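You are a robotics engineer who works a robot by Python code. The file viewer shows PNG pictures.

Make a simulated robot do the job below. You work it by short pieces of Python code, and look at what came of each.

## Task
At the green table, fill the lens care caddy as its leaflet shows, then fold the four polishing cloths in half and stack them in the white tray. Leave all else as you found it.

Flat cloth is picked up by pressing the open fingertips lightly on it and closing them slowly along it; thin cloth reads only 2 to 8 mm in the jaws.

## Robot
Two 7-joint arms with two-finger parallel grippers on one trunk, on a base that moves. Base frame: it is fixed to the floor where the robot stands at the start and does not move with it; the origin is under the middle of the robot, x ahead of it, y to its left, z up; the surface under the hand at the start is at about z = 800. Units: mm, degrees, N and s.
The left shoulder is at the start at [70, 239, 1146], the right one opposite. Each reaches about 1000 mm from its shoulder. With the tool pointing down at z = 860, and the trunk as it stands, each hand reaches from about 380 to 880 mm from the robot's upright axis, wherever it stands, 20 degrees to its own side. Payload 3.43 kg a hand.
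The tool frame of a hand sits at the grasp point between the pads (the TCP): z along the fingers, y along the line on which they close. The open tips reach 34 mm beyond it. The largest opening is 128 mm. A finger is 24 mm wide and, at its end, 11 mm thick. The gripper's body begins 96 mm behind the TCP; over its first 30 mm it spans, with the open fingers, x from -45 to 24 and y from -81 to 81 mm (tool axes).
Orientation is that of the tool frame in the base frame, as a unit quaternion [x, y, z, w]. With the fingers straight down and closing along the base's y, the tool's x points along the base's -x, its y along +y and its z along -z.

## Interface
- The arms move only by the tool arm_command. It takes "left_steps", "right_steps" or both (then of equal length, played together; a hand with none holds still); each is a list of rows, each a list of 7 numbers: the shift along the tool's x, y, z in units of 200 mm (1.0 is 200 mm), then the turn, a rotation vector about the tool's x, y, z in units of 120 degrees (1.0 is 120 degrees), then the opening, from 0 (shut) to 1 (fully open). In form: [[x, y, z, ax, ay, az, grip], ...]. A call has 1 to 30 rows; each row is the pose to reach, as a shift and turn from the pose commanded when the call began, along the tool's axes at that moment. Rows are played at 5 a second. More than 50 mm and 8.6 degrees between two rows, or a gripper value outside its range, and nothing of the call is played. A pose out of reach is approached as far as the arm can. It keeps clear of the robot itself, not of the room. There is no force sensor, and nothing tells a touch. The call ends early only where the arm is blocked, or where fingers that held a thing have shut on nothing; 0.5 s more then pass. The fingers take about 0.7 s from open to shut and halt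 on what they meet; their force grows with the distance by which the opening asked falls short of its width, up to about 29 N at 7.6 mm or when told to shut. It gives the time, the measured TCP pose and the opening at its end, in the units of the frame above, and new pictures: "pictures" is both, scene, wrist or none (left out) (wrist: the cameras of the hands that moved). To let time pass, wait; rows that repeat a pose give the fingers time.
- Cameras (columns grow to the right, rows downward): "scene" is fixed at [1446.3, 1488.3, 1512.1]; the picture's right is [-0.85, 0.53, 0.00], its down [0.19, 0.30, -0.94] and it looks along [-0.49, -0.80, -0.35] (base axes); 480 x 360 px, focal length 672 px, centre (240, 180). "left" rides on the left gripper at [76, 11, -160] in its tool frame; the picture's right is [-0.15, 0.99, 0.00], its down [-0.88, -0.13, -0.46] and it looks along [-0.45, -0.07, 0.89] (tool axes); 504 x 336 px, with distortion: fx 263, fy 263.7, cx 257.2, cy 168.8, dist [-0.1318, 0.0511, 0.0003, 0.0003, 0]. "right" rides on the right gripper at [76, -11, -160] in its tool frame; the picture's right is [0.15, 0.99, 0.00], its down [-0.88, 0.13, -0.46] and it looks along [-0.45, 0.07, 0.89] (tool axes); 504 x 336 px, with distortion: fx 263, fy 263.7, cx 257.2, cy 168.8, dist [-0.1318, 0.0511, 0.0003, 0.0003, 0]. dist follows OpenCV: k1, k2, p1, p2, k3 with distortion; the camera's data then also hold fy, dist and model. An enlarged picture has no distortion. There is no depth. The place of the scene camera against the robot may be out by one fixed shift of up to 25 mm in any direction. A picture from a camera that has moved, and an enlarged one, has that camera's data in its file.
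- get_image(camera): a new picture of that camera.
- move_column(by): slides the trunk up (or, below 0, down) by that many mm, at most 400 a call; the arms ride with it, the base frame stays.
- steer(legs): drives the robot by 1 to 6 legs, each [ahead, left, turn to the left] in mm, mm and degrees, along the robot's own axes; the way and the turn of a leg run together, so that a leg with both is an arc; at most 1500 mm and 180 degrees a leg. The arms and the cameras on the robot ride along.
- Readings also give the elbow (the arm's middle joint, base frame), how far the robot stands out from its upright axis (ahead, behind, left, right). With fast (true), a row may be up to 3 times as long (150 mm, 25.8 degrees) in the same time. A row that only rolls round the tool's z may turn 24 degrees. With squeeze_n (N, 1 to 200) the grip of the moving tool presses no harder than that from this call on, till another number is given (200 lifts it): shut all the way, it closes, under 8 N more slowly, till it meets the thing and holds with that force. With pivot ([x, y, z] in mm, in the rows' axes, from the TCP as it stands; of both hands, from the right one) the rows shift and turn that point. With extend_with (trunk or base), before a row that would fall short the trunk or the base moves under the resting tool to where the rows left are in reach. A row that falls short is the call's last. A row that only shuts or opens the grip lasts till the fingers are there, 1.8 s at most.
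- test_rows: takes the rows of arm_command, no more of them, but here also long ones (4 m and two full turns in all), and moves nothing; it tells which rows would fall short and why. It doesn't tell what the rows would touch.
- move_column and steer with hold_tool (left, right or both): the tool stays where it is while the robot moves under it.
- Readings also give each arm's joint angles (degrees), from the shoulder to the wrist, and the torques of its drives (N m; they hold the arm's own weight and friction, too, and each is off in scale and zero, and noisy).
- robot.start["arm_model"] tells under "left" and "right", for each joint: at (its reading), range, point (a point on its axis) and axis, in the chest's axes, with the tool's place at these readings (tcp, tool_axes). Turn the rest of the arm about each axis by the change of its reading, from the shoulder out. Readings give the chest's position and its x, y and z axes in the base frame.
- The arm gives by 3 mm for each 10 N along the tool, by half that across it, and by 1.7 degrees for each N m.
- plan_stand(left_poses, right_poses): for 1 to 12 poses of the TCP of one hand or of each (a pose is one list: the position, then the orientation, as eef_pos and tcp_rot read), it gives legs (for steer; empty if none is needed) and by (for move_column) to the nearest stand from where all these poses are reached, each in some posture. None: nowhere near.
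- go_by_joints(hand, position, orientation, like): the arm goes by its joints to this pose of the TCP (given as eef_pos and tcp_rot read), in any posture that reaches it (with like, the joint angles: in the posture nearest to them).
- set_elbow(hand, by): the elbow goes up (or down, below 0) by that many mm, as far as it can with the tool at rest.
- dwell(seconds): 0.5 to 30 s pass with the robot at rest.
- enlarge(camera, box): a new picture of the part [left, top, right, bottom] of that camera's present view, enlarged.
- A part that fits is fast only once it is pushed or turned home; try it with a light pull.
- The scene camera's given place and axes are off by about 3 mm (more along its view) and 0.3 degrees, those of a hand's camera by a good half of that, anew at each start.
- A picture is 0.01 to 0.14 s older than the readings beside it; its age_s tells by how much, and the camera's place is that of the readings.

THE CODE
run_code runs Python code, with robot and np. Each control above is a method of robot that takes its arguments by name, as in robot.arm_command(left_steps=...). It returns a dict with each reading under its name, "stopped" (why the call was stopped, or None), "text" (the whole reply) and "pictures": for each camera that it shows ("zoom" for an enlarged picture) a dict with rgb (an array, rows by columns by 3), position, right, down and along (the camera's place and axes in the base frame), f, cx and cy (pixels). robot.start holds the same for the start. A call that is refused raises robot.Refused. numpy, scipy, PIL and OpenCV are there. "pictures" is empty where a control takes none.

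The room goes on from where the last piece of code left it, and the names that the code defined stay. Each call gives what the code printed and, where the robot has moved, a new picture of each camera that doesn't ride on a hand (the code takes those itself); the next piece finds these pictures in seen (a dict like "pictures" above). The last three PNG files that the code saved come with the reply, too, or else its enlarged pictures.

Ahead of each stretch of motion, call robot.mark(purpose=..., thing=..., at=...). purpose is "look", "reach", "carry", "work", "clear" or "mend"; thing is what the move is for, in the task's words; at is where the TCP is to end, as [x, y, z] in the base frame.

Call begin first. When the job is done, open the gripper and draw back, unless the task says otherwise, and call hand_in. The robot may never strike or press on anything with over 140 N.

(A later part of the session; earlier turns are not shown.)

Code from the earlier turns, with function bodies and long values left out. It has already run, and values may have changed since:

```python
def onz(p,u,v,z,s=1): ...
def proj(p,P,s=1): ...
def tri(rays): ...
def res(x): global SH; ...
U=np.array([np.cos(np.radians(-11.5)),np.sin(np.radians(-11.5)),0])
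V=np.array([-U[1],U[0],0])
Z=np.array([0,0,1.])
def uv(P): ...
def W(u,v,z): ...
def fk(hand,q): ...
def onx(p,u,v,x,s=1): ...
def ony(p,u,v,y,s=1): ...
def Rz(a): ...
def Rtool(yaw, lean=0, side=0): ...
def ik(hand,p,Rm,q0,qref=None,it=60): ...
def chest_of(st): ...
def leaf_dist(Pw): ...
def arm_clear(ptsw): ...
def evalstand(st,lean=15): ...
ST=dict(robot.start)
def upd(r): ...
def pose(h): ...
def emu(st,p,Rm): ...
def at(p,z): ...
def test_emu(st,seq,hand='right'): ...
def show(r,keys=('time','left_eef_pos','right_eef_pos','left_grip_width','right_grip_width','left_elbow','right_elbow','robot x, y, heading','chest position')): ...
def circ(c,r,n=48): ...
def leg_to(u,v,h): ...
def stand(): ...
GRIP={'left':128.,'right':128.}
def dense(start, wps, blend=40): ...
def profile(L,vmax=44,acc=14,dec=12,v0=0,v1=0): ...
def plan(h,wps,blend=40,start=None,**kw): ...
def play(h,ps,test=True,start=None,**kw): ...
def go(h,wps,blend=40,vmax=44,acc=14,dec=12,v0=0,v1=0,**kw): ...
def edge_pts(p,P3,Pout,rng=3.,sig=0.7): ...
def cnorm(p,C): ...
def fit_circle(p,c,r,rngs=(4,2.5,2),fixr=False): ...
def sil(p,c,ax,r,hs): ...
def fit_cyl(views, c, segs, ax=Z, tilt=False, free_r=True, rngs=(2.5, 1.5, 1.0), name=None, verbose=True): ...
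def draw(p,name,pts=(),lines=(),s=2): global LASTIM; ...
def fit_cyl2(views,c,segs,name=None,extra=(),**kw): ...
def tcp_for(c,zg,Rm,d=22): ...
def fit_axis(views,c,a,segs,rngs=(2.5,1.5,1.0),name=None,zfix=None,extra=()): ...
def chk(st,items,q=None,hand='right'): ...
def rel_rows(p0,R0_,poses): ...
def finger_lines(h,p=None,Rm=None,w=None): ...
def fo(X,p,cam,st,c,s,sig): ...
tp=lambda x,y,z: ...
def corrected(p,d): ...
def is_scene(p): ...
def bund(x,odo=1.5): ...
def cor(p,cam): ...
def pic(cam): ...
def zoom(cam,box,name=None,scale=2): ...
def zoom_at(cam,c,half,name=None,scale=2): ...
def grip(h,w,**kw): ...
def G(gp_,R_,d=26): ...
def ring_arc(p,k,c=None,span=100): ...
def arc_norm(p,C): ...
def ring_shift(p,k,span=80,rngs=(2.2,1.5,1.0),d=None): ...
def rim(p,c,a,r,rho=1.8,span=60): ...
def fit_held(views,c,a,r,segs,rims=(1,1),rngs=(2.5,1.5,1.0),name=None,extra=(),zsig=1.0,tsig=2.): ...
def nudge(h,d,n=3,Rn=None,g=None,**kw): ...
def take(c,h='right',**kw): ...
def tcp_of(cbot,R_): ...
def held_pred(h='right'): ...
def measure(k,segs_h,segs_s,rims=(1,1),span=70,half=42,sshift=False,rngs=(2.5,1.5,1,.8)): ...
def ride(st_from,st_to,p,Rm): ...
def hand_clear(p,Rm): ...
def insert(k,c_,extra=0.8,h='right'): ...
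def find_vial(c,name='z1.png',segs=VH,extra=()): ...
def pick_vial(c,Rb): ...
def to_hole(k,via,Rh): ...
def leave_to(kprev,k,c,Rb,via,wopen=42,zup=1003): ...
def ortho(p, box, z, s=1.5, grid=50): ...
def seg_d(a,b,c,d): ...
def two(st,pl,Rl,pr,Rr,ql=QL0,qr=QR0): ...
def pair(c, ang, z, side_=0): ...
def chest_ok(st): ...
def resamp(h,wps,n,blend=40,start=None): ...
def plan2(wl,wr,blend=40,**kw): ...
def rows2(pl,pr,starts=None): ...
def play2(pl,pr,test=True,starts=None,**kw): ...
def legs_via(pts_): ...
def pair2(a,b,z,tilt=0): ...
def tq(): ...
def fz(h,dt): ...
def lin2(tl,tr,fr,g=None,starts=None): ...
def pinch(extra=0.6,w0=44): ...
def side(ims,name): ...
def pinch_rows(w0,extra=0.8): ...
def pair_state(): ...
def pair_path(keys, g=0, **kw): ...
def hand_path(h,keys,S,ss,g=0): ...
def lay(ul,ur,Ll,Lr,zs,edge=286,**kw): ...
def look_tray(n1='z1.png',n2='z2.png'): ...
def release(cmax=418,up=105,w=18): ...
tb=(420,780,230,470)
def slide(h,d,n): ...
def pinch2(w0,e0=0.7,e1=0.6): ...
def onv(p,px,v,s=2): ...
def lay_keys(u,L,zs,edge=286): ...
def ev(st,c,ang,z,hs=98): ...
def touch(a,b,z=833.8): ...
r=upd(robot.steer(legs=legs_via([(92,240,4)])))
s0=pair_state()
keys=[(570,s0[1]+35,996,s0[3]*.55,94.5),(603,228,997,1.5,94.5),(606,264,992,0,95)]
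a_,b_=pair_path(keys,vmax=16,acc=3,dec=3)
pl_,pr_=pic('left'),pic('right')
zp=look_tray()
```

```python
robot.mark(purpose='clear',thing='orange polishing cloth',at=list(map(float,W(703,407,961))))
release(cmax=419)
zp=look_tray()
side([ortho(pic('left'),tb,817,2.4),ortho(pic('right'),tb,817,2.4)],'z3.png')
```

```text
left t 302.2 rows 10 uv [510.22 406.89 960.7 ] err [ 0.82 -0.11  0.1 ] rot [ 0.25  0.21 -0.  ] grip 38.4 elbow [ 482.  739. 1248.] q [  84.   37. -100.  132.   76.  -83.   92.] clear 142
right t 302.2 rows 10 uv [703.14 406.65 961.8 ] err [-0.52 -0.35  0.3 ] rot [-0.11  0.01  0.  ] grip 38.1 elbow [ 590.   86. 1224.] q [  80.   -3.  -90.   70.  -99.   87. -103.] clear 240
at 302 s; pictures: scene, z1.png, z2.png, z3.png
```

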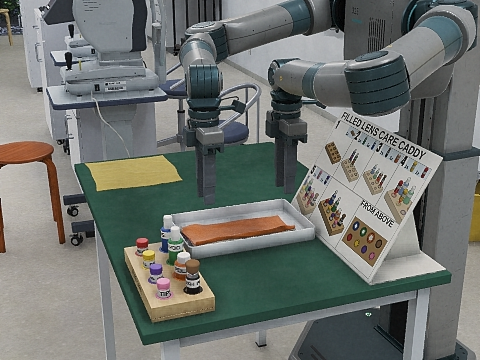

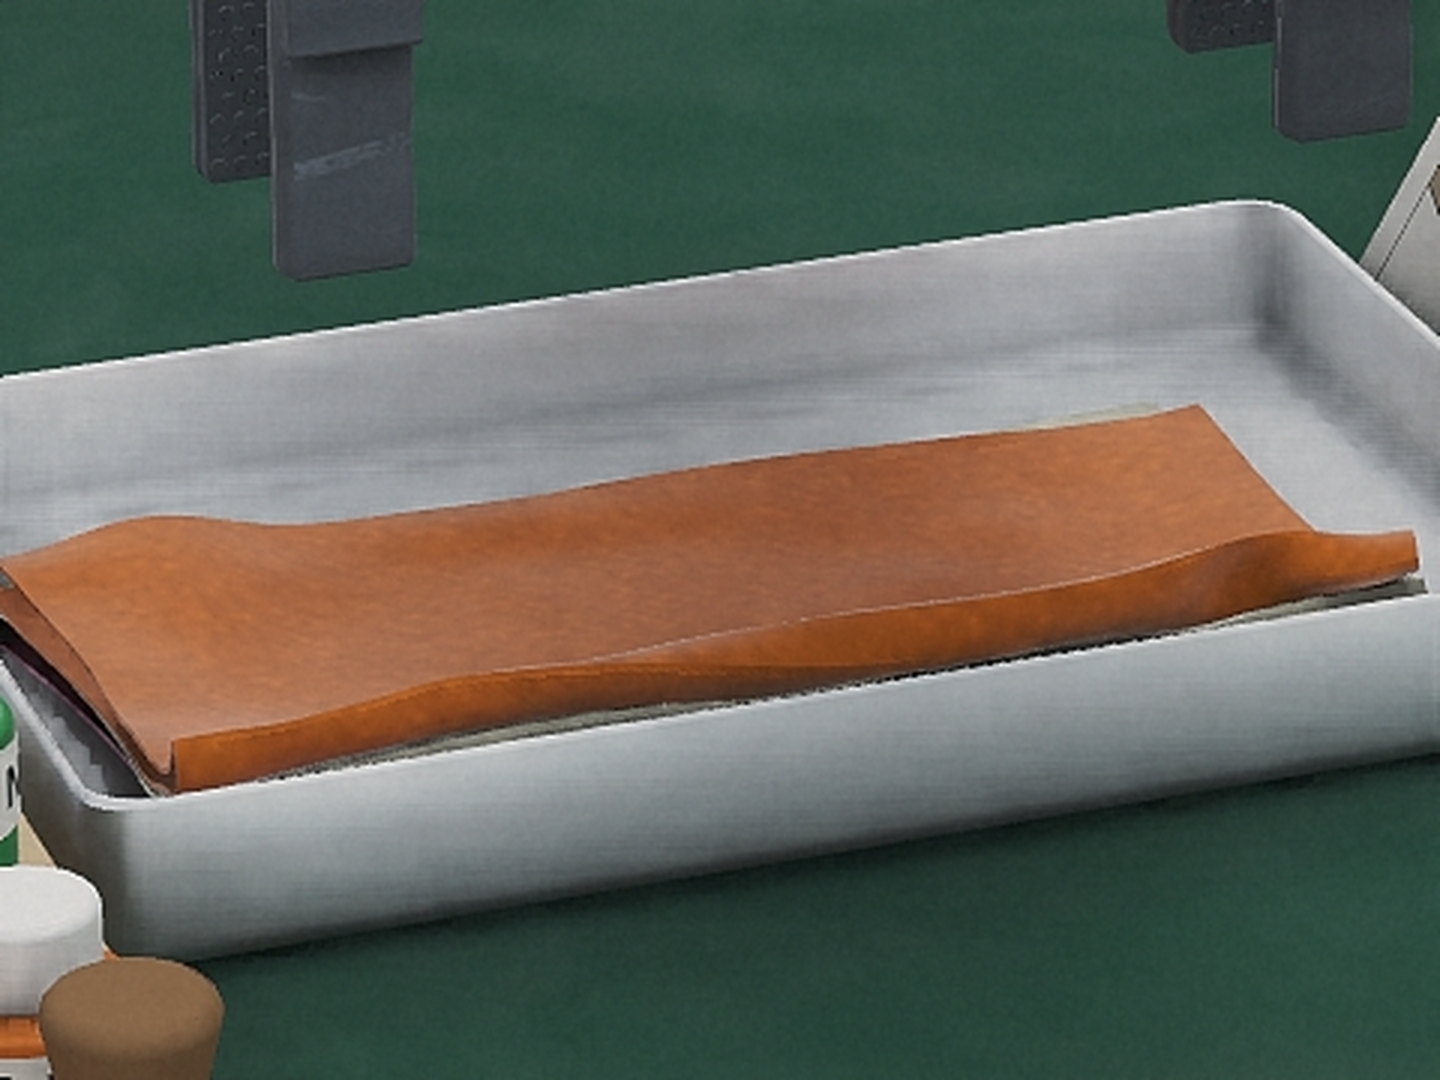

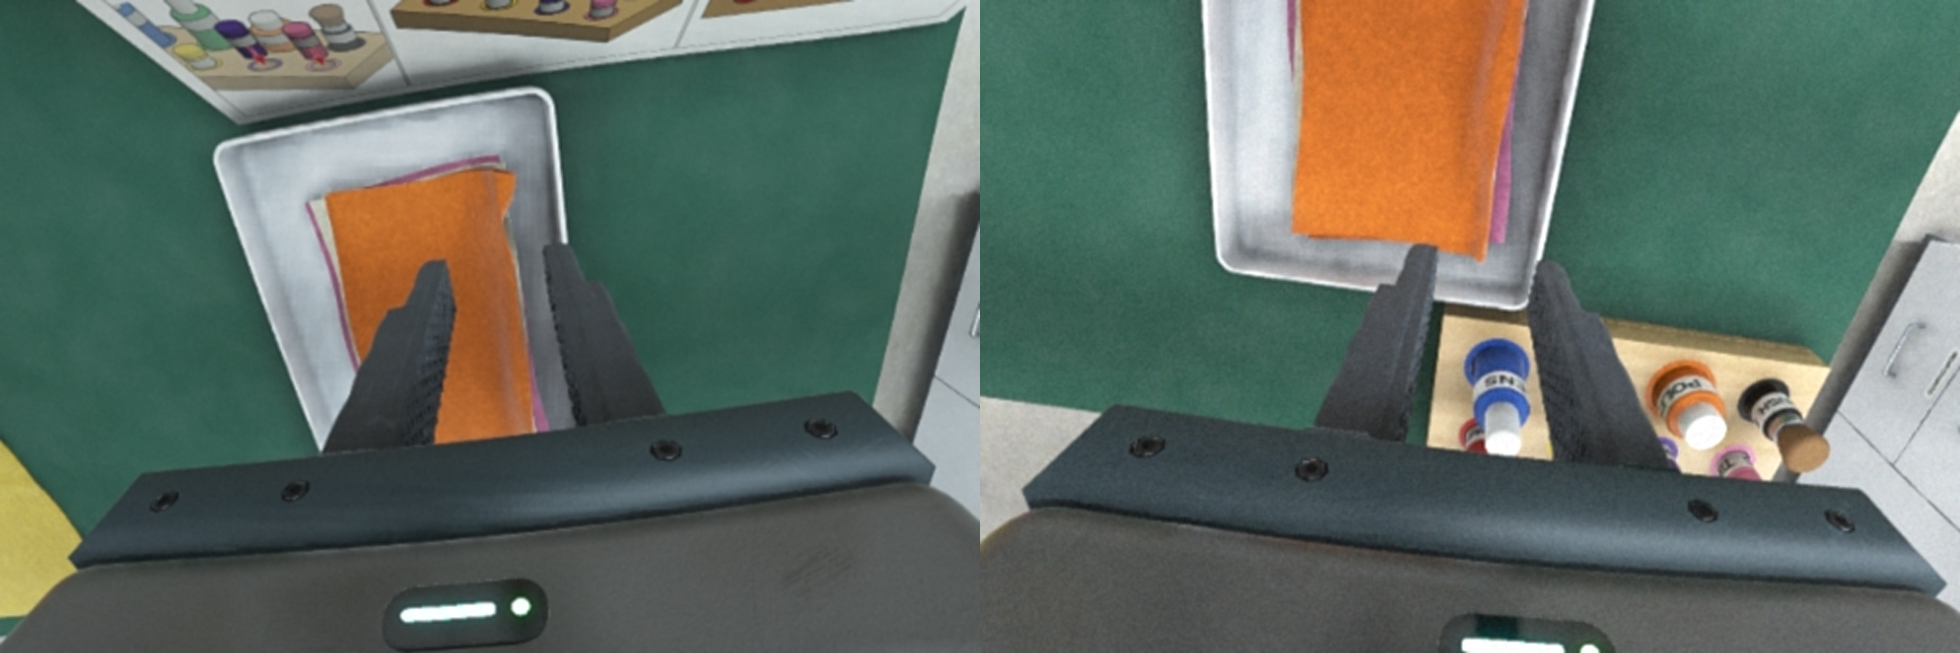

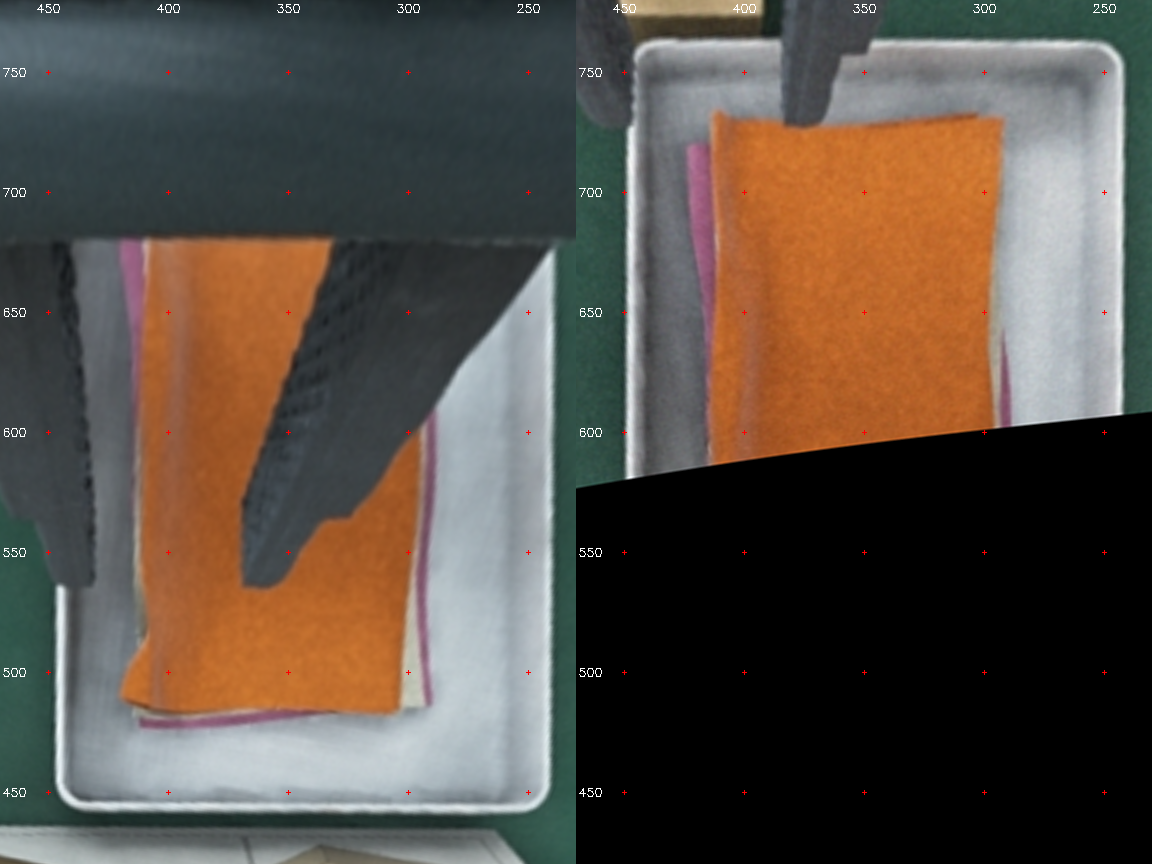

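```python
for S1 in [(93,110,-14,150),(93,130,-16,150),(93,90,-12,150)]:
    print(S1)
    for c,ang,z in [((640,115),-18,960),((690,20),-45,950),((740,-110),-75,925),((752,-177),-90,905),((752,-177),-90,835),((752,-177),-90,985),((660,-160),-62,995),((570,-135),-25,995)]:
        o=ev(S1,c,ang,z,96);print('  ',c,ang,z,np.round(o[:4]),o[4].round(),o[5].round())
yb=(600,905,-330,-25)
zp=zoom_at('scene',W(752,-177,803),130,'z1.png',2)
side([ortho(zp,yb,803,2)],'z2.png')
```

```text
(93, 110, -14, 150)
   (640, 115) -18 960 [ 13.  19. 181. 153.] [ 80.  39. -97. 131.  76. -85.  89.] [  83.   -4.  -96.   67.  -95.   83. -104.]
   (690, 20) -45 950 [ 30.  31. 192. 155.] [ 81.  31. -97. 114.  79. -82.  52.] [ 82.   8. -94.  69. -95.  82. -88.]
   (740, -110) -75 925 [ 35.  34. 192. 152.] [ 80.  16. -96.  84.  81. -80.   8.] [ 79.  20. -92.  66. -97.  81. -72.]
   (752, -177) -90 905 [ 28.  36. 192. 147.] [ 78.   5. -94.  63.  82. -80. -16.] [ 77.  26. -91.  66. -98.  79. -64.]
   (752, -177) -90 835 [ 26.  40. 192. 133.] [ 72.   3. -94.  56.  77. -76. -20.] [  71.   24.  -90.   59. -101.   75.  -67.]
   (752, -177) -90 985 [ 29.  31. 192. 159.] [ 85.   6. -94.  68.  87. -84. -14.] [ 84.  28. -92.  70. -93.  84. -62.]
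   (660, -160) -62 995 [ 32.  31. 192. 163.] [ 87.  10. -97.  96.  87. -83.  38.] [ 85.  32. -93.  84. -93.  84. -80.]
   (570, -135) -25 995 [ 25.  31. 183. 162.] [ 87.   2. -98. 110.  85. -83.  97.] [  86.   31.  -95.   97.  -94.   84. -102.]
(93, 130, -16, 150)
   (640, 115) -18 960 [ 14.  18. 179. 154.] [ 80.  38. -97. 130.  76. -85.  91.] [  83.   -5.  -96.   67.  -95.   83. -106.]
   (690, 20) -45 950 [ 31.  30. 191. 156.] [ 81.  31. -97. 113.  79. -82.  54.] [ 82.   7. -94.  67. -95.  82. -91.]
   (740, -110) -75 925 [ 35.  34. 192. 153.] [ 80.  16. -96.  83.  82. -80.   9.] [ 79.  19. -92.  63. -97.  81. -76.]
   (752, -177) -90 905 [ 28.  36. 192. 149.] [ 78.   5. -94.  62.  82. -80. -16.] [ 77.  24. -91.  62. -97.  79. -68.]
   (752, -177) -90 835 [ 26.  39. 192. 135.] [ 72.   3. -94.  55.  77. -76. -19.] [  71.   21.  -90.   54. -100.   75.  -71.]
   (752, -177) -90 985 [ 29.  31. 192. 160.] [ 85.   6. -94.  67.  87. -84. -14.] [ 84.  26. -92.  66. -93.  84. -66.]
   (660, -160) -62 995 [ 32.  31. 192. 163.] [ 87.   9. -97.  94.  87. -83.  39.] [ 85.  31. -93.  81. -93.  84. -83.]
   (570, -135) -25 995 [ 25.  31. 179. 163.] [ 87.   2. -98. 108.  85. -83.  97.] [  86.   30.  -95.   95.  -94.   84. -106.]
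(93, 90, -12, 150)
   (640, 115) -18 960 [ 13.  19. 184. 152.] [ 80.  39. -97. 131.  76. -85.  86.] [  83.   -4.  -96.   68.  -95.   83. -102.]
   (690, 20) -45 950 [ 30.  32. 192. 154.] [ 81.  32. -97. 114.  79. -82.  50.] [ 82.   9. -95.  71. -95.  82. -85.]
   (740, -110) -75 925 [ 35.  34. 192. 151.] [ 80.  16. -96.  84.  81. -80.   7.] [ 79.  22. -92.  70. -97.  81. -69.]
   (752, -177) -90 905 [ 28.  36. 192. 145.] [ 78.   5. -95.  64.  82. -80. -17.] [ 77.  28. -91.  69. -98.  79. -60.]
   (752, -177) -90 835 [ 26.  40. 192. 131.] [ 72.   3. -94.  58.  77. -76. -21.] [  71.   26.  -91.   63. -102.   75.  -63.]
   (752, -177) -90 985 [ 29.  31. 192. 159.] [ 85.   6. -94.  69.  87. -84. -15.] [ 84.  30. -92.  74. -93.  84. -58.]
   (660, -160) -62 995 [ 32.  31. 192. 162.] [ 87.  10. -97.  97.  87. -83.  38.] [ 85.  34. -93.  87. -93.  84. -76.]
   (570, -135) -25 995 [ 26.  31. 186. 162.] [ 87.   3. -98. 112.  85. -83.  96.] [ 86.  32. -95.  99. -94.  84. -99.]
at 302 s; pictures: z1.png, z2.png
```

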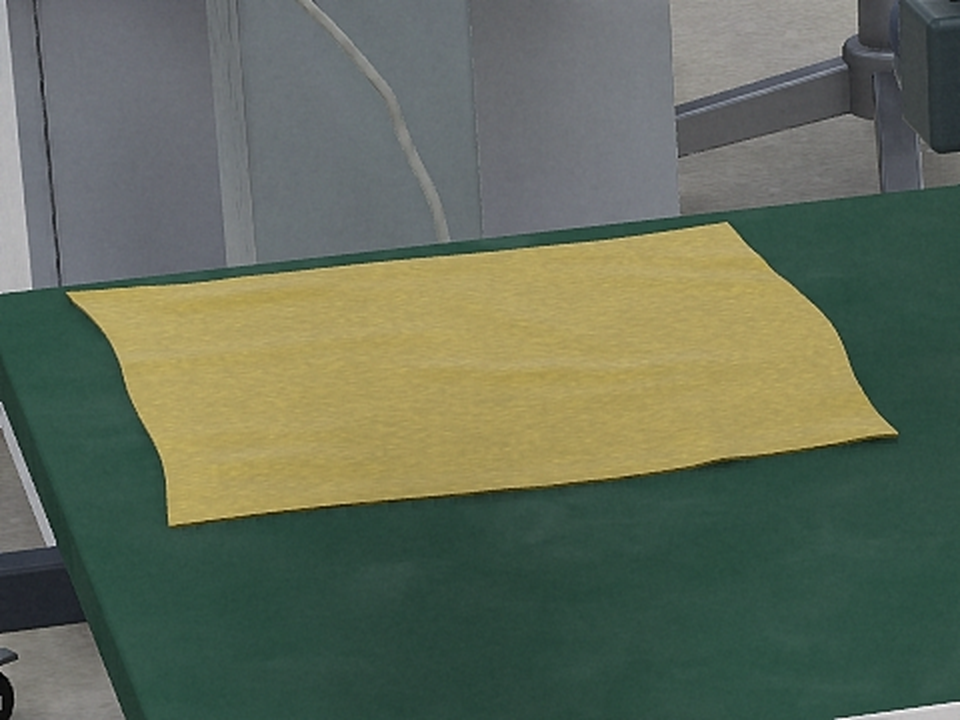

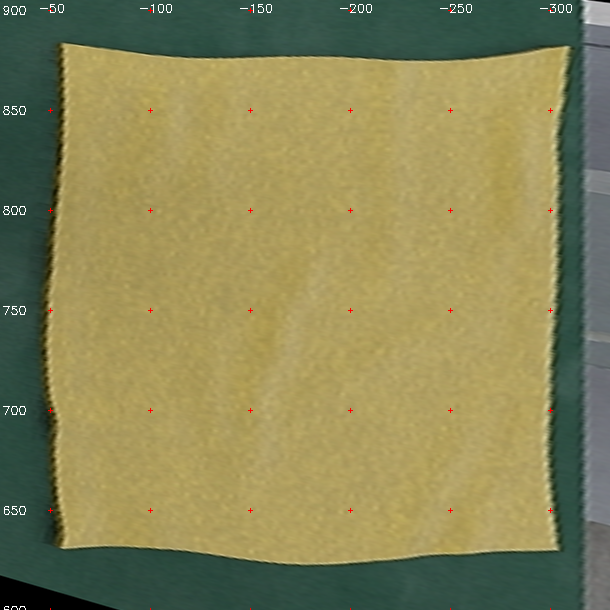

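```python
robot.mark(purpose='reach',thing='yellow polishing cloth',at=list(map(float,W(753,-275,834))))
r=upd(robot.steer(legs=legs_via([(93,130,-16)])))
print(r['stopped'],stand(),pair_state())
a_,b_=pair_path([(705,5,948,-50,97.5),(753.5,-176.5,905,-90.3,98.3)],g=56,vmax=42,acc=12,dec=10)
n=len(a_)
a_=[(p,R_,38+18*min(1,(i+1)/(n-2))) for i,(p,R_,g) in enumerate(a_)];b_=[(p,R_,a_[i][2]) for i,(p,R_,g) in enumerate(b_)]
play2(a_,b_)
pl_,pr_=pic('left'),pic('right')
side([draw(pl_,'tmp.png'),draw(pr_,'tmp.png')],'z1.png')
side([ortho(pl_,yb,803,2),ortho(pr_,yb,803,2)],'z2.png')
```

```text
None [ 94.58 132.01 -15.7  147.6 ] [639.46 120.25 961.25 -19.42  96.63]
left t 308.1 rows 14 uv [754.23 -77.18 905.1 ] err [0.21 1.02 0.1 ] rot [ 0.31 -0.19  0.1 ] grip 54.4 elbow [ 634.  232. 1223.] q [  81.    4. -100.   63.   86.  -77.  -15.] clear 150
right t 308.1 rows 14 uv [ 752.35 -274.11  904.6 ] err [-0.63  0.69 -0.4 ] rot [-0.14  0.18  0.03] grip 56.3 elbow [ 429. -374. 1199.] q [  76.   26.  -87.   65. -100.   82.  -66.] clear 413
at 308 s; pictures: scene, z1.png, z2.png
```

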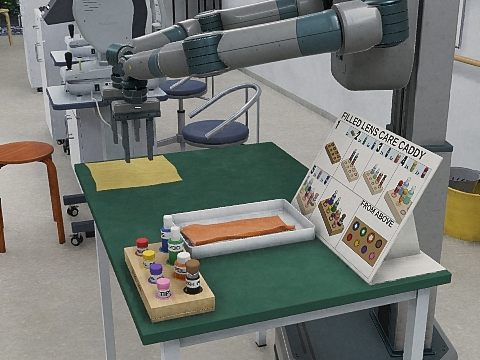

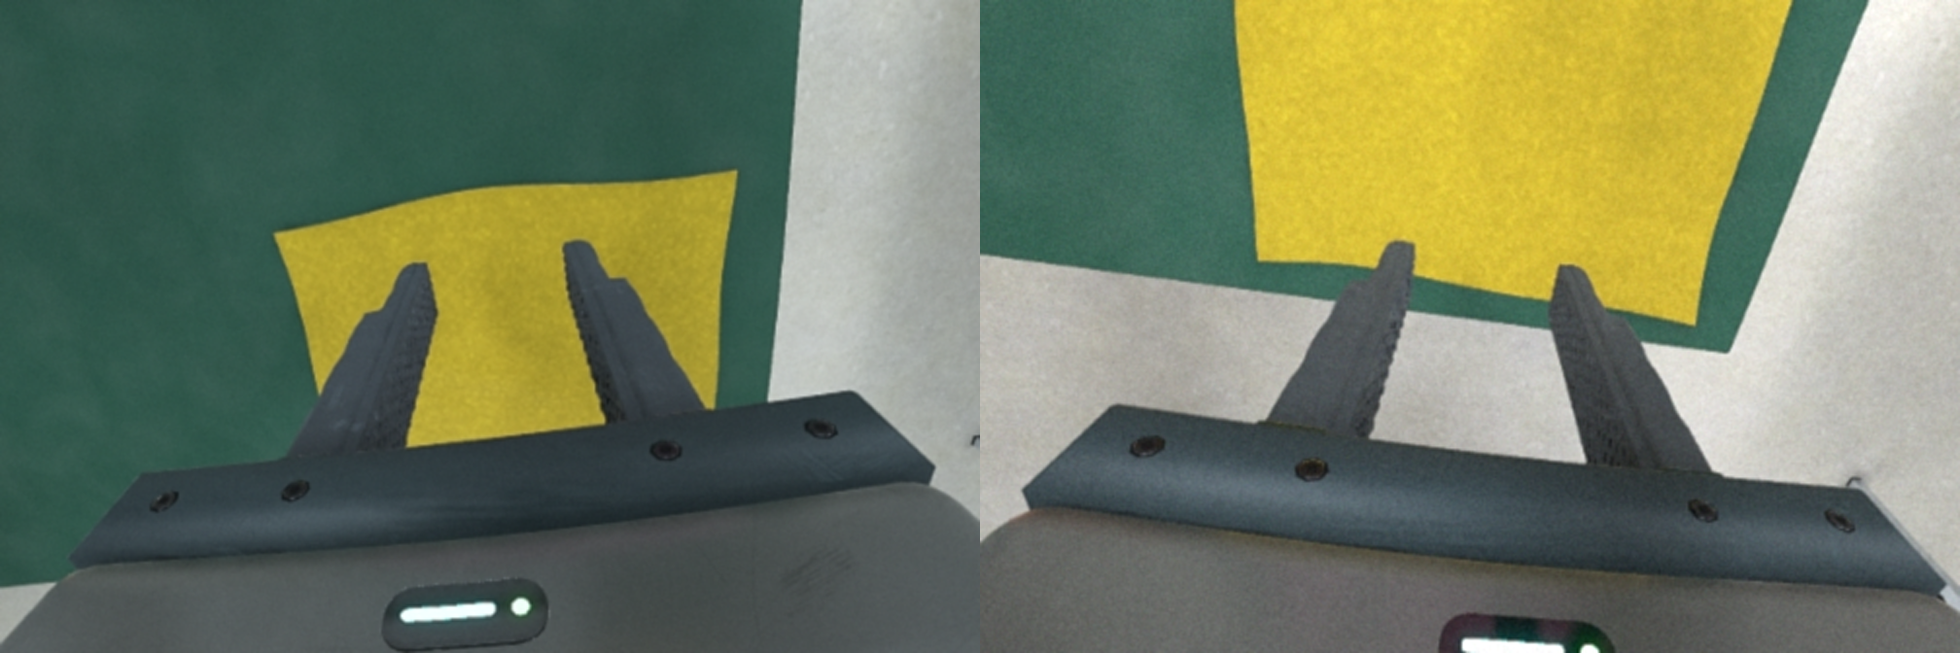

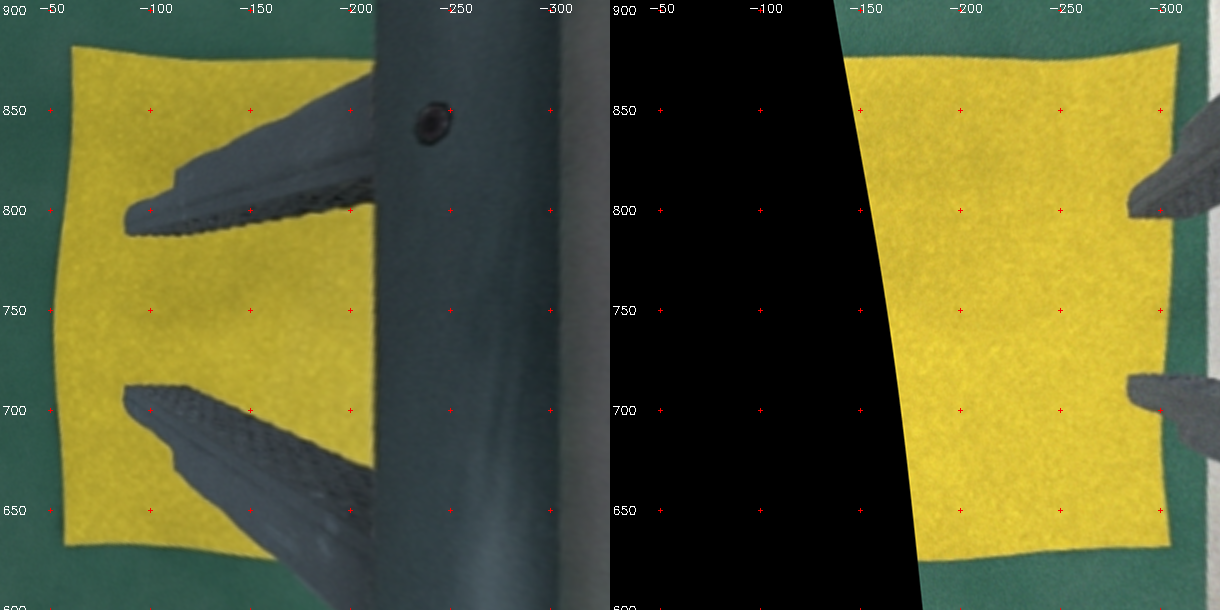

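```python
robot.mark(purpose='reach',thing='yellow polishing cloth',at=list(map(float,W(755.5,-277,834))))
t0=touch((755.8,-80),(755.5,-277))
pl_,pr_=pic('left'),pic('right')
side([ortho(pl_,yb,803,2),ortho(pr_,yb,803,2)],'z2.png')
```

```text
left t 309.8 rows 5 uv [756.55 -80.08 841.9 ] err [ 0.75 -0.08 -0.1 ] rot [-0.07  0.09 -0.11] grip 54.4 elbow [ 621.  217. 1186.] q [  76.    2. -102.   56.   85.  -72.  -18.] clear 141
right t 309.8 rows 5 uv [ 755.89 -276.96  842.2 ] err [0.39 0.04 0.2 ] rot [ 0.32 -0.03 -0.11] grip 56.3 elbow [ 432. -355. 1167.] q [  72.   24.  -88.   57. -102.   76.  -70.] clear 413
left t 310.8 rows 3 uv [755.22 -80.04 835.3 ] err [-0.58 -0.04  1.5 ] rot [-0.07  0.09 -0.11] grip 54.4 elbow [ 620.  215. 1182.] q [  76.    2. -102.   55.   85.  -72.  -19.] clear 139
right t 310.8 rows 3 uv [ 755.58 -276.92  835.6 ] err [0.08 0.08 1.8 ] rot [-0.18 -0.14 -0.11] grip 56.3 elbow [ 433. -353. 1163.] q [  71.   23.  -88.   57. -102.   76.  -70.] clear 413
[-0.91  0.8   5.29] [1.17 0.47 1.7 ]
at 311 s; pictures: scene, z2.png
```

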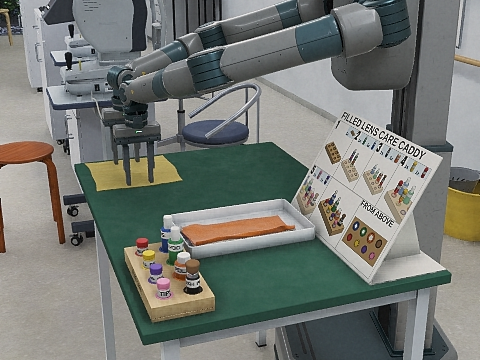

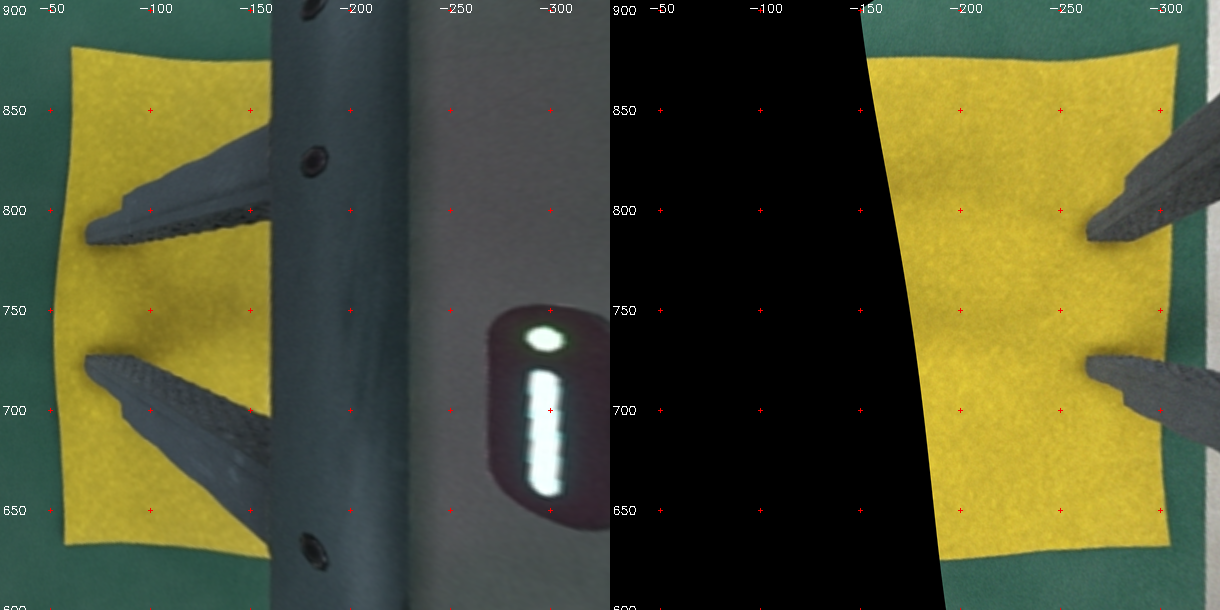

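```python
robot.mark(purpose='work',thing='yellow polishing cloth',at=list(map(float,W(755.5,-277,834))))
gs=list(np.arange(56-3.3,10,-3.3))+[6,0,0];n=len(gs)
mk=lambda e0,e1:[[0,0,(e0+e1*(i+1)/n)/200,0,0,0,float(g)/128] for i,g in enumerate(gs)]
r=upd(robot.arm_command(left_steps=mk(.4,.6),right_steps=mk(1.2,.6),squeeze_n=200));GRIP['left']=GRIP['right']=0
print(r['stopped'],ST['time'],'grips',ST['left_grip_width'],ST['right_grip_width'],uv(pose('left')[0]),uv(pose('right')[0]))
t1=tq();print(fz('left',t1[0]-t0[0]),fz('right',t1[1]-t0[1]))
pl_,pr_=pic('left'),pic('right')
side([draw(pl_,'tmp.png'),draw(pr_,'tmp.png')],'z1.png')
zp=zoom_at('scene',W(755,-180,820),130,'z3.png',2)
```

```text
None 315.6 grips 2.6 2.2 [755.22 -80.04 835.4 ] [ 754.5  -276.63  835.5 ]
[-0.68 -0.01  4.96] [-4.53  0.36  6.67]
at 316 s; pictures: scene, z1.png, z3.png
```

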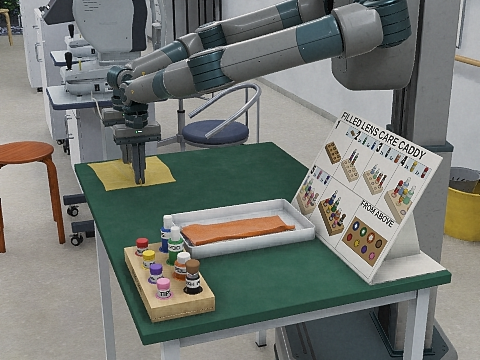

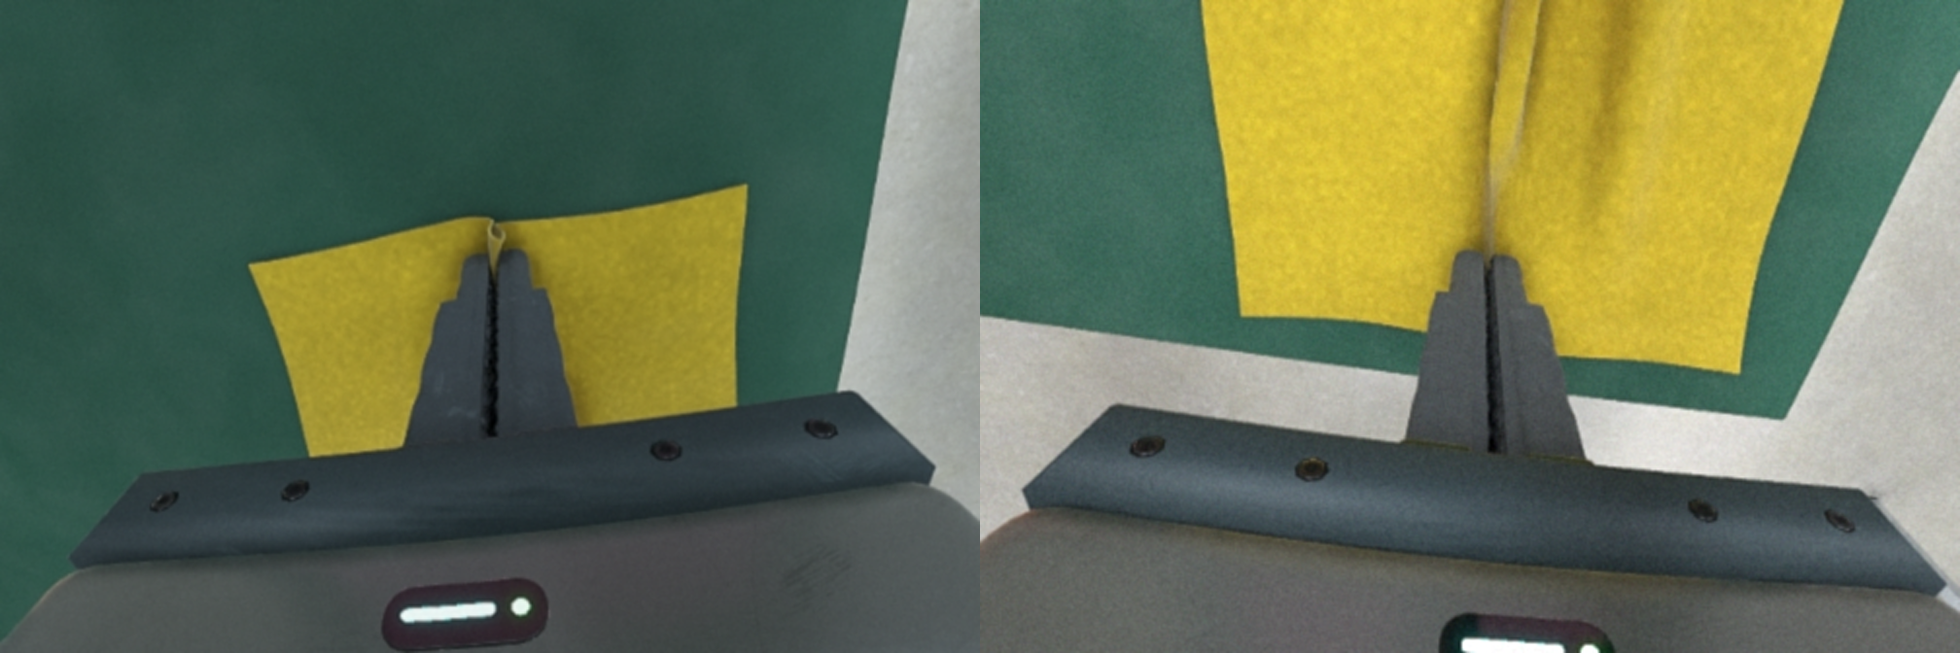

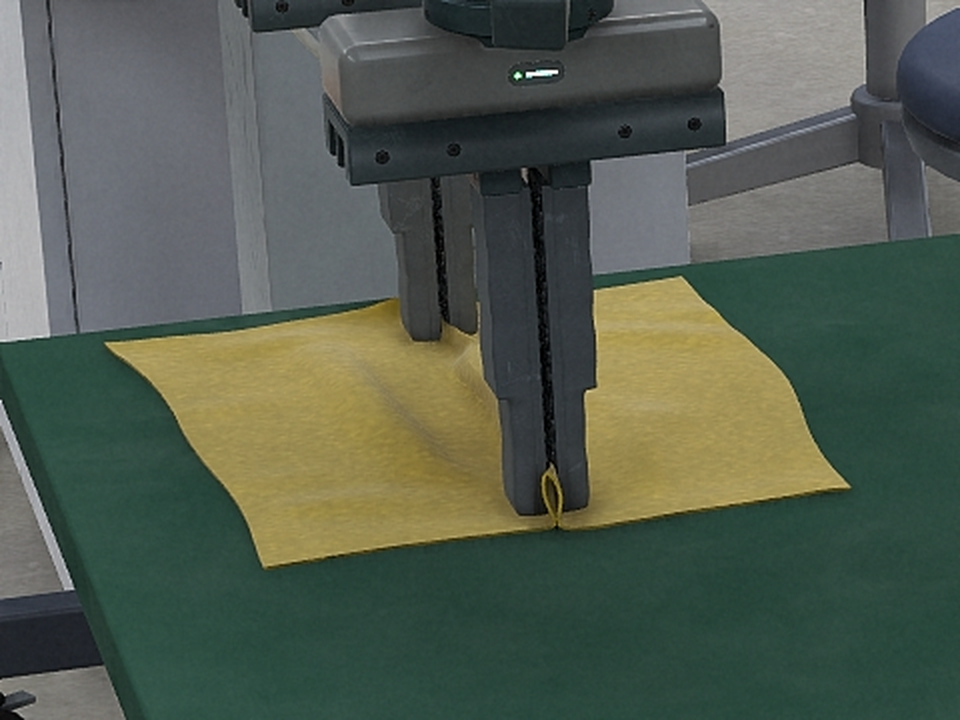

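```python
side([ortho(pl_,yb,803,2),ortho(pr_,yb,803,2)],'z2.png')
zr=zoom('right',[120,60,420,260],'z1.png',2)
```

```text
at 316 s; pictures: z2.png, z1.png
```

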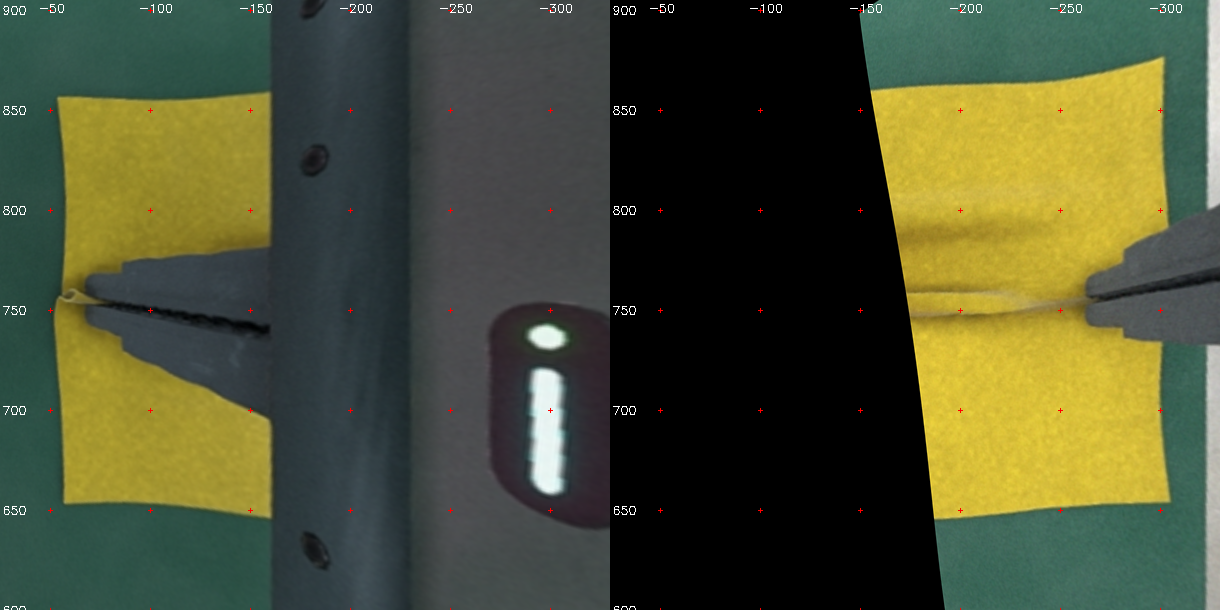

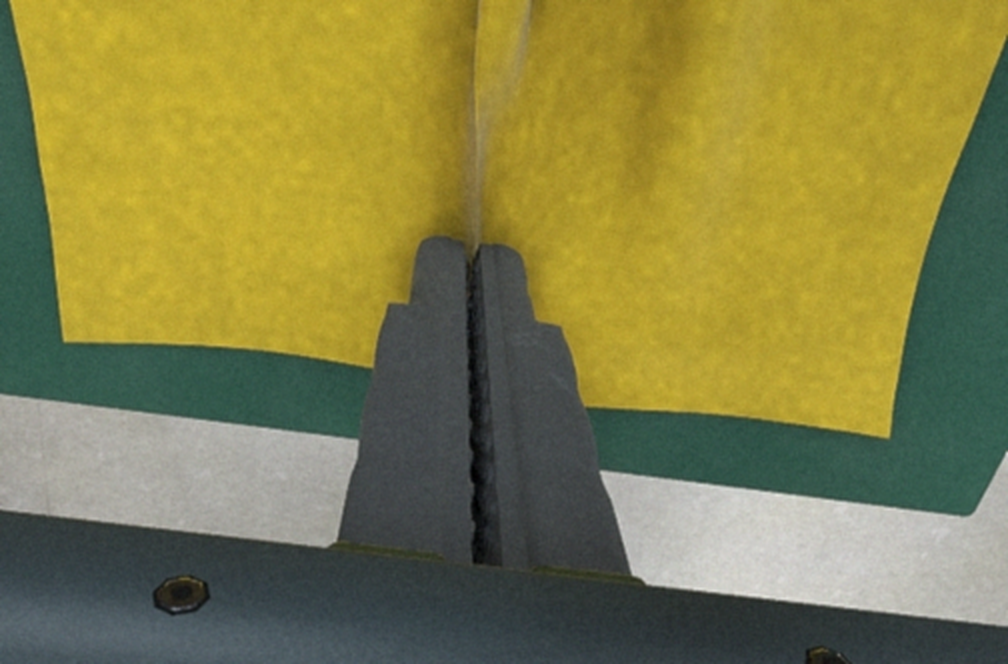

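```python
robot.mark(purpose='mend',thing='yellow polishing cloth',at=list(map(float,W(767,-277,840))))
p0,Rr0=pose('right')
def trow(Rm,du,dz,tilt,g):
    return list(Rm.T@(du*U+dz*Z)/200)+list(Rm.T@(V*tilt)/120)+[g/128]
rows=[trow(Rr0,2,4,0.3,13),trow(Rr0,8,7.5,1.2,25),trow(Rr0,13,8.5,2,25)]
r=upd(robot.arm_command(right_steps=rows));GRIP['right']=25
print(r['stopped'],uv(pose('right')[0]),ST['right_grip_width'],ST['left_grip_width'])
pr_=pic('right')
side([ortho(pr_,(620,900,-330,-150),803,3)],'z2.png')
zr=zoom('right',[120,60,420,260],'z1.png',2)
```

```text
None [ 768.32 -276.37  841.6 ] 25.0 2.6
at 317 s; pictures: scene, z2.png, z1.png
```

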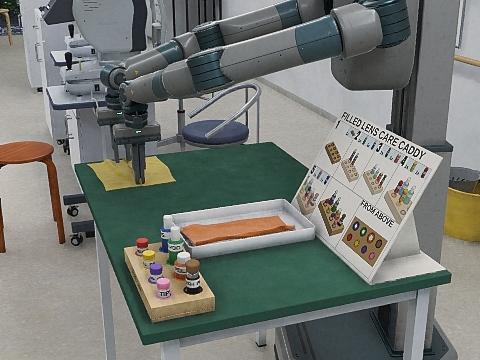

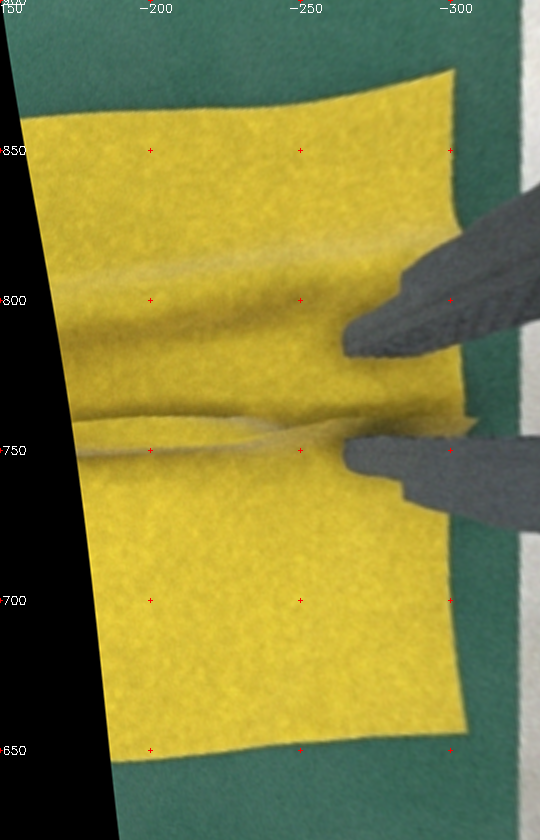

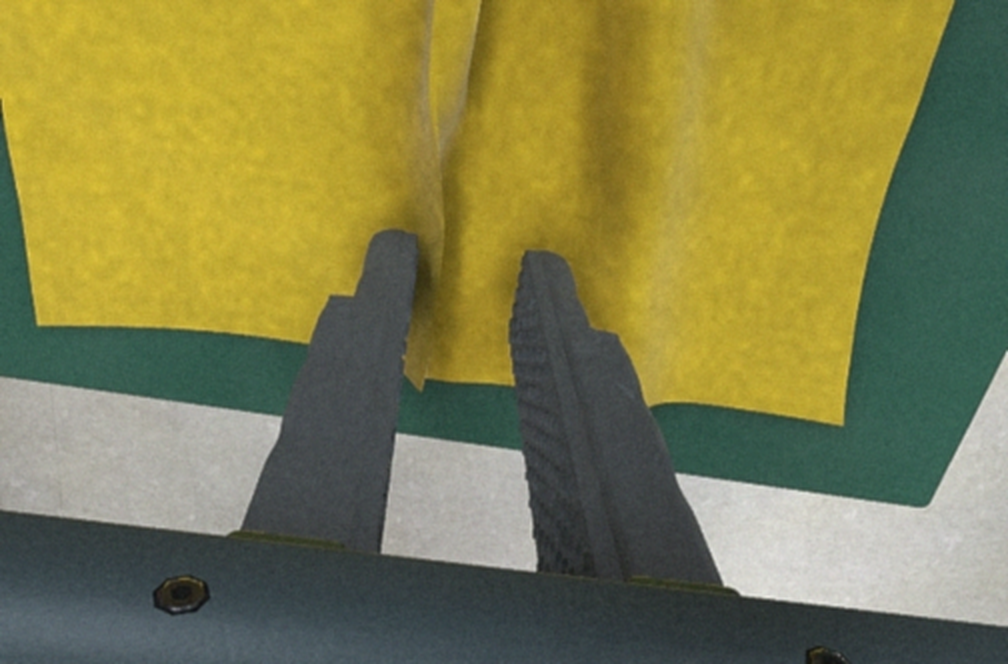

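```python
robot.mark(purpose='mend',thing='yellow polishing cloth',at=list(map(float,W(756,-277,834))))
p0,Rr0=pose('right');tA=tq()
rows=[trow(Rr0,0,-4,0,25),trow(Rr0,0,-7.3,0,25),trow(Rr0,0,-8.4,0,25),trow(Rr0,0,-8.6,0,25)]
for i,g in enumerate([21.7,18.4,15.1,11.8,6,0,0]):
    rows.append(trow(Rr0,-(25-max(g,2))/2,-8.7-0.12*(i+1),0,g))
r=upd(robot.arm_command(right_steps=rows));GRIP['right']=0
print(r['stopped'],ST['time'],uv(pose('right')[0]),ST['right_grip_width'],ST['left_grip_width'],fz('right',tq()[1]-tA[1]))
pr_=pic('right');pl_=pic('left')
side([ortho(pl_,yb,803,2),ortho(pr_,yb,803,2)],'z2.png')
zr=zoom('right',[120,60,420,260],'z1.png',2)
zp=zoom_at('scene',W(755,-180,820),130,'z3.png',2)
```

```text
None 319.0 [ 760.01 -276.12  835.6 ] 2.9 2.6 [9.27 2.55 4.67]
at 319 s; pictures: scene, z2.png, z1.png, z3.png
```

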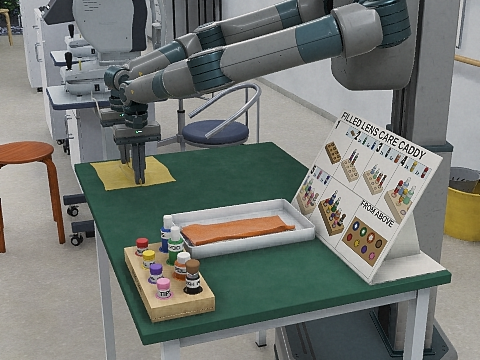

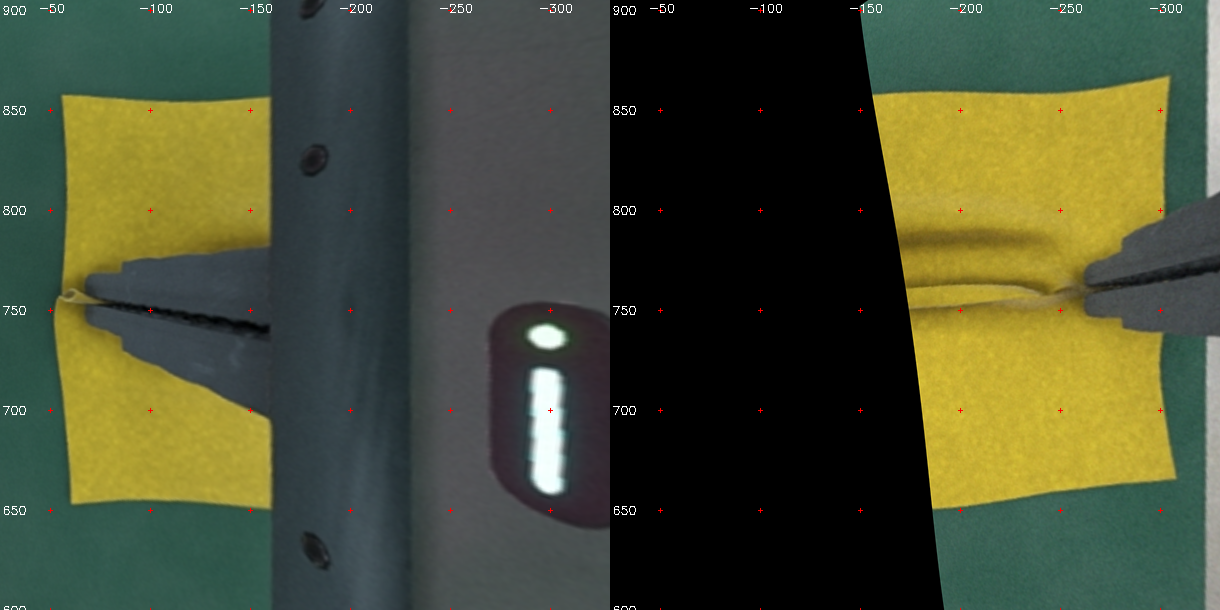

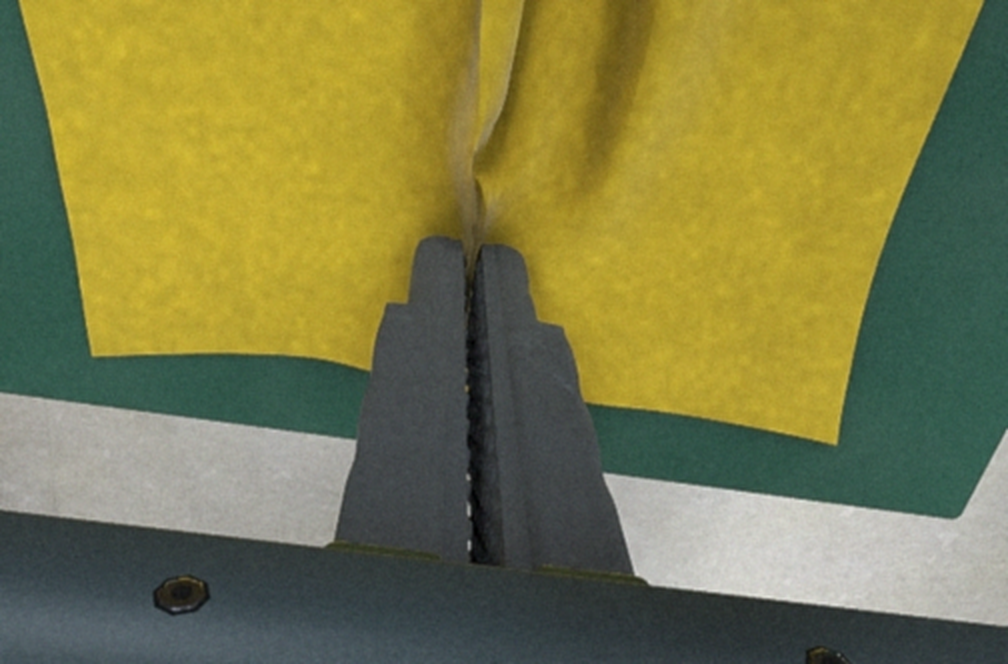

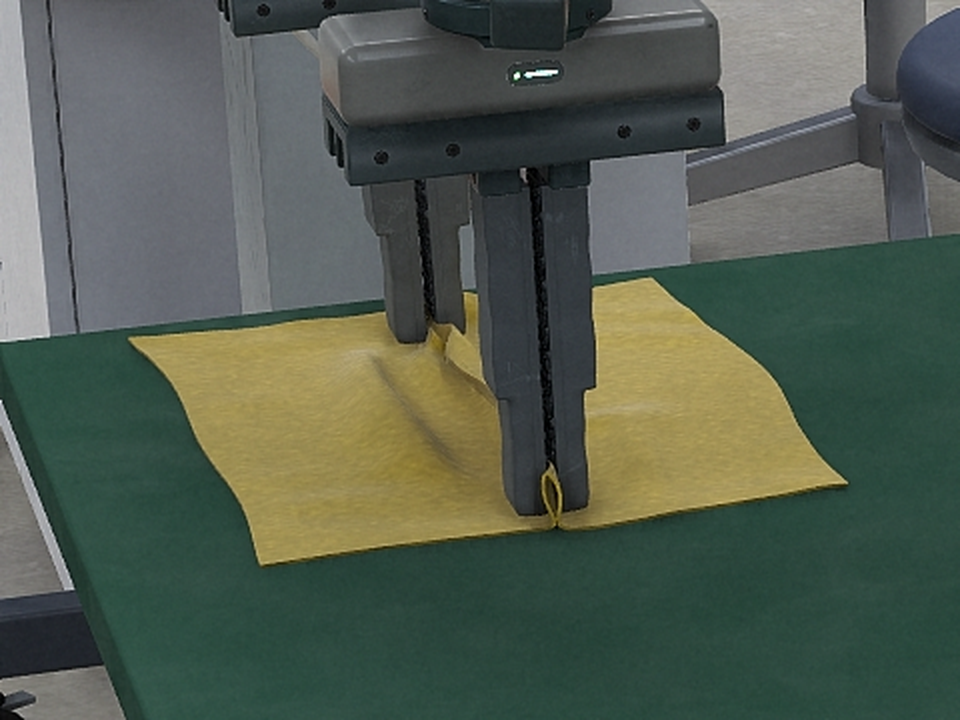

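```python
robot.mark(purpose='work',thing='yellow polishing cloth',at=list(map(float,W(754,-272,985))))
s0=pair_state();print(s0)
a_,b_=pair_path([(s0[0],s0[1],870,s0[3],96),(s0[0]-1,s0[1],930,s0[3],94.5),(s0[0]-4,s0[1]+1,985,s0[3],94)],vmax=14,acc=3,dec=4)
play2(a_,b_)
pl_,pr_=pic('left'),pic('right')
side([draw(pl_,'tmp.png'),draw(pr_,'tmp.png')],'z1.png')
zp=zoom_at('scene',W(753,-177,890),150,'z2.png',2)
keys=[(665,-162,995,-62,94),(575,-125,995,-24,94)]
a_,b_=pair_path(keys,vmax=20,acc=3,dec=3)
print(len(a_),robot.test_rows(**rows2(a_[:30],b_[:30]))['text'][:300])
```

```text
[ 757.66 -178.07  835.5   -88.63   98.08]
left t 322.3 rows 14 uv [750.98 -83.76 982.3 ] err [-0.44 -0.66 -2.7 ] rot [ 0.31 -0.19 -0.26] grip 2.2 elbow [ 641.  236. 1267.] q [ 87.   5. -96.  67.  89. -82. -11.] clear 160
right t 322.3 rows 14 uv [ 755.68 -271.39  980.7 ] err [-0.23 -0.35 -4.3 ] rot [ 0.17  1.04 -0.01] grip 2.9 elbow [ 434. -379. 1240.] q [ 82.  27. -86.  67. -97.  88. -67.] clear 413
25 every row is in reach
at 324 s; pictures: scene, z1.png, z2.png
```

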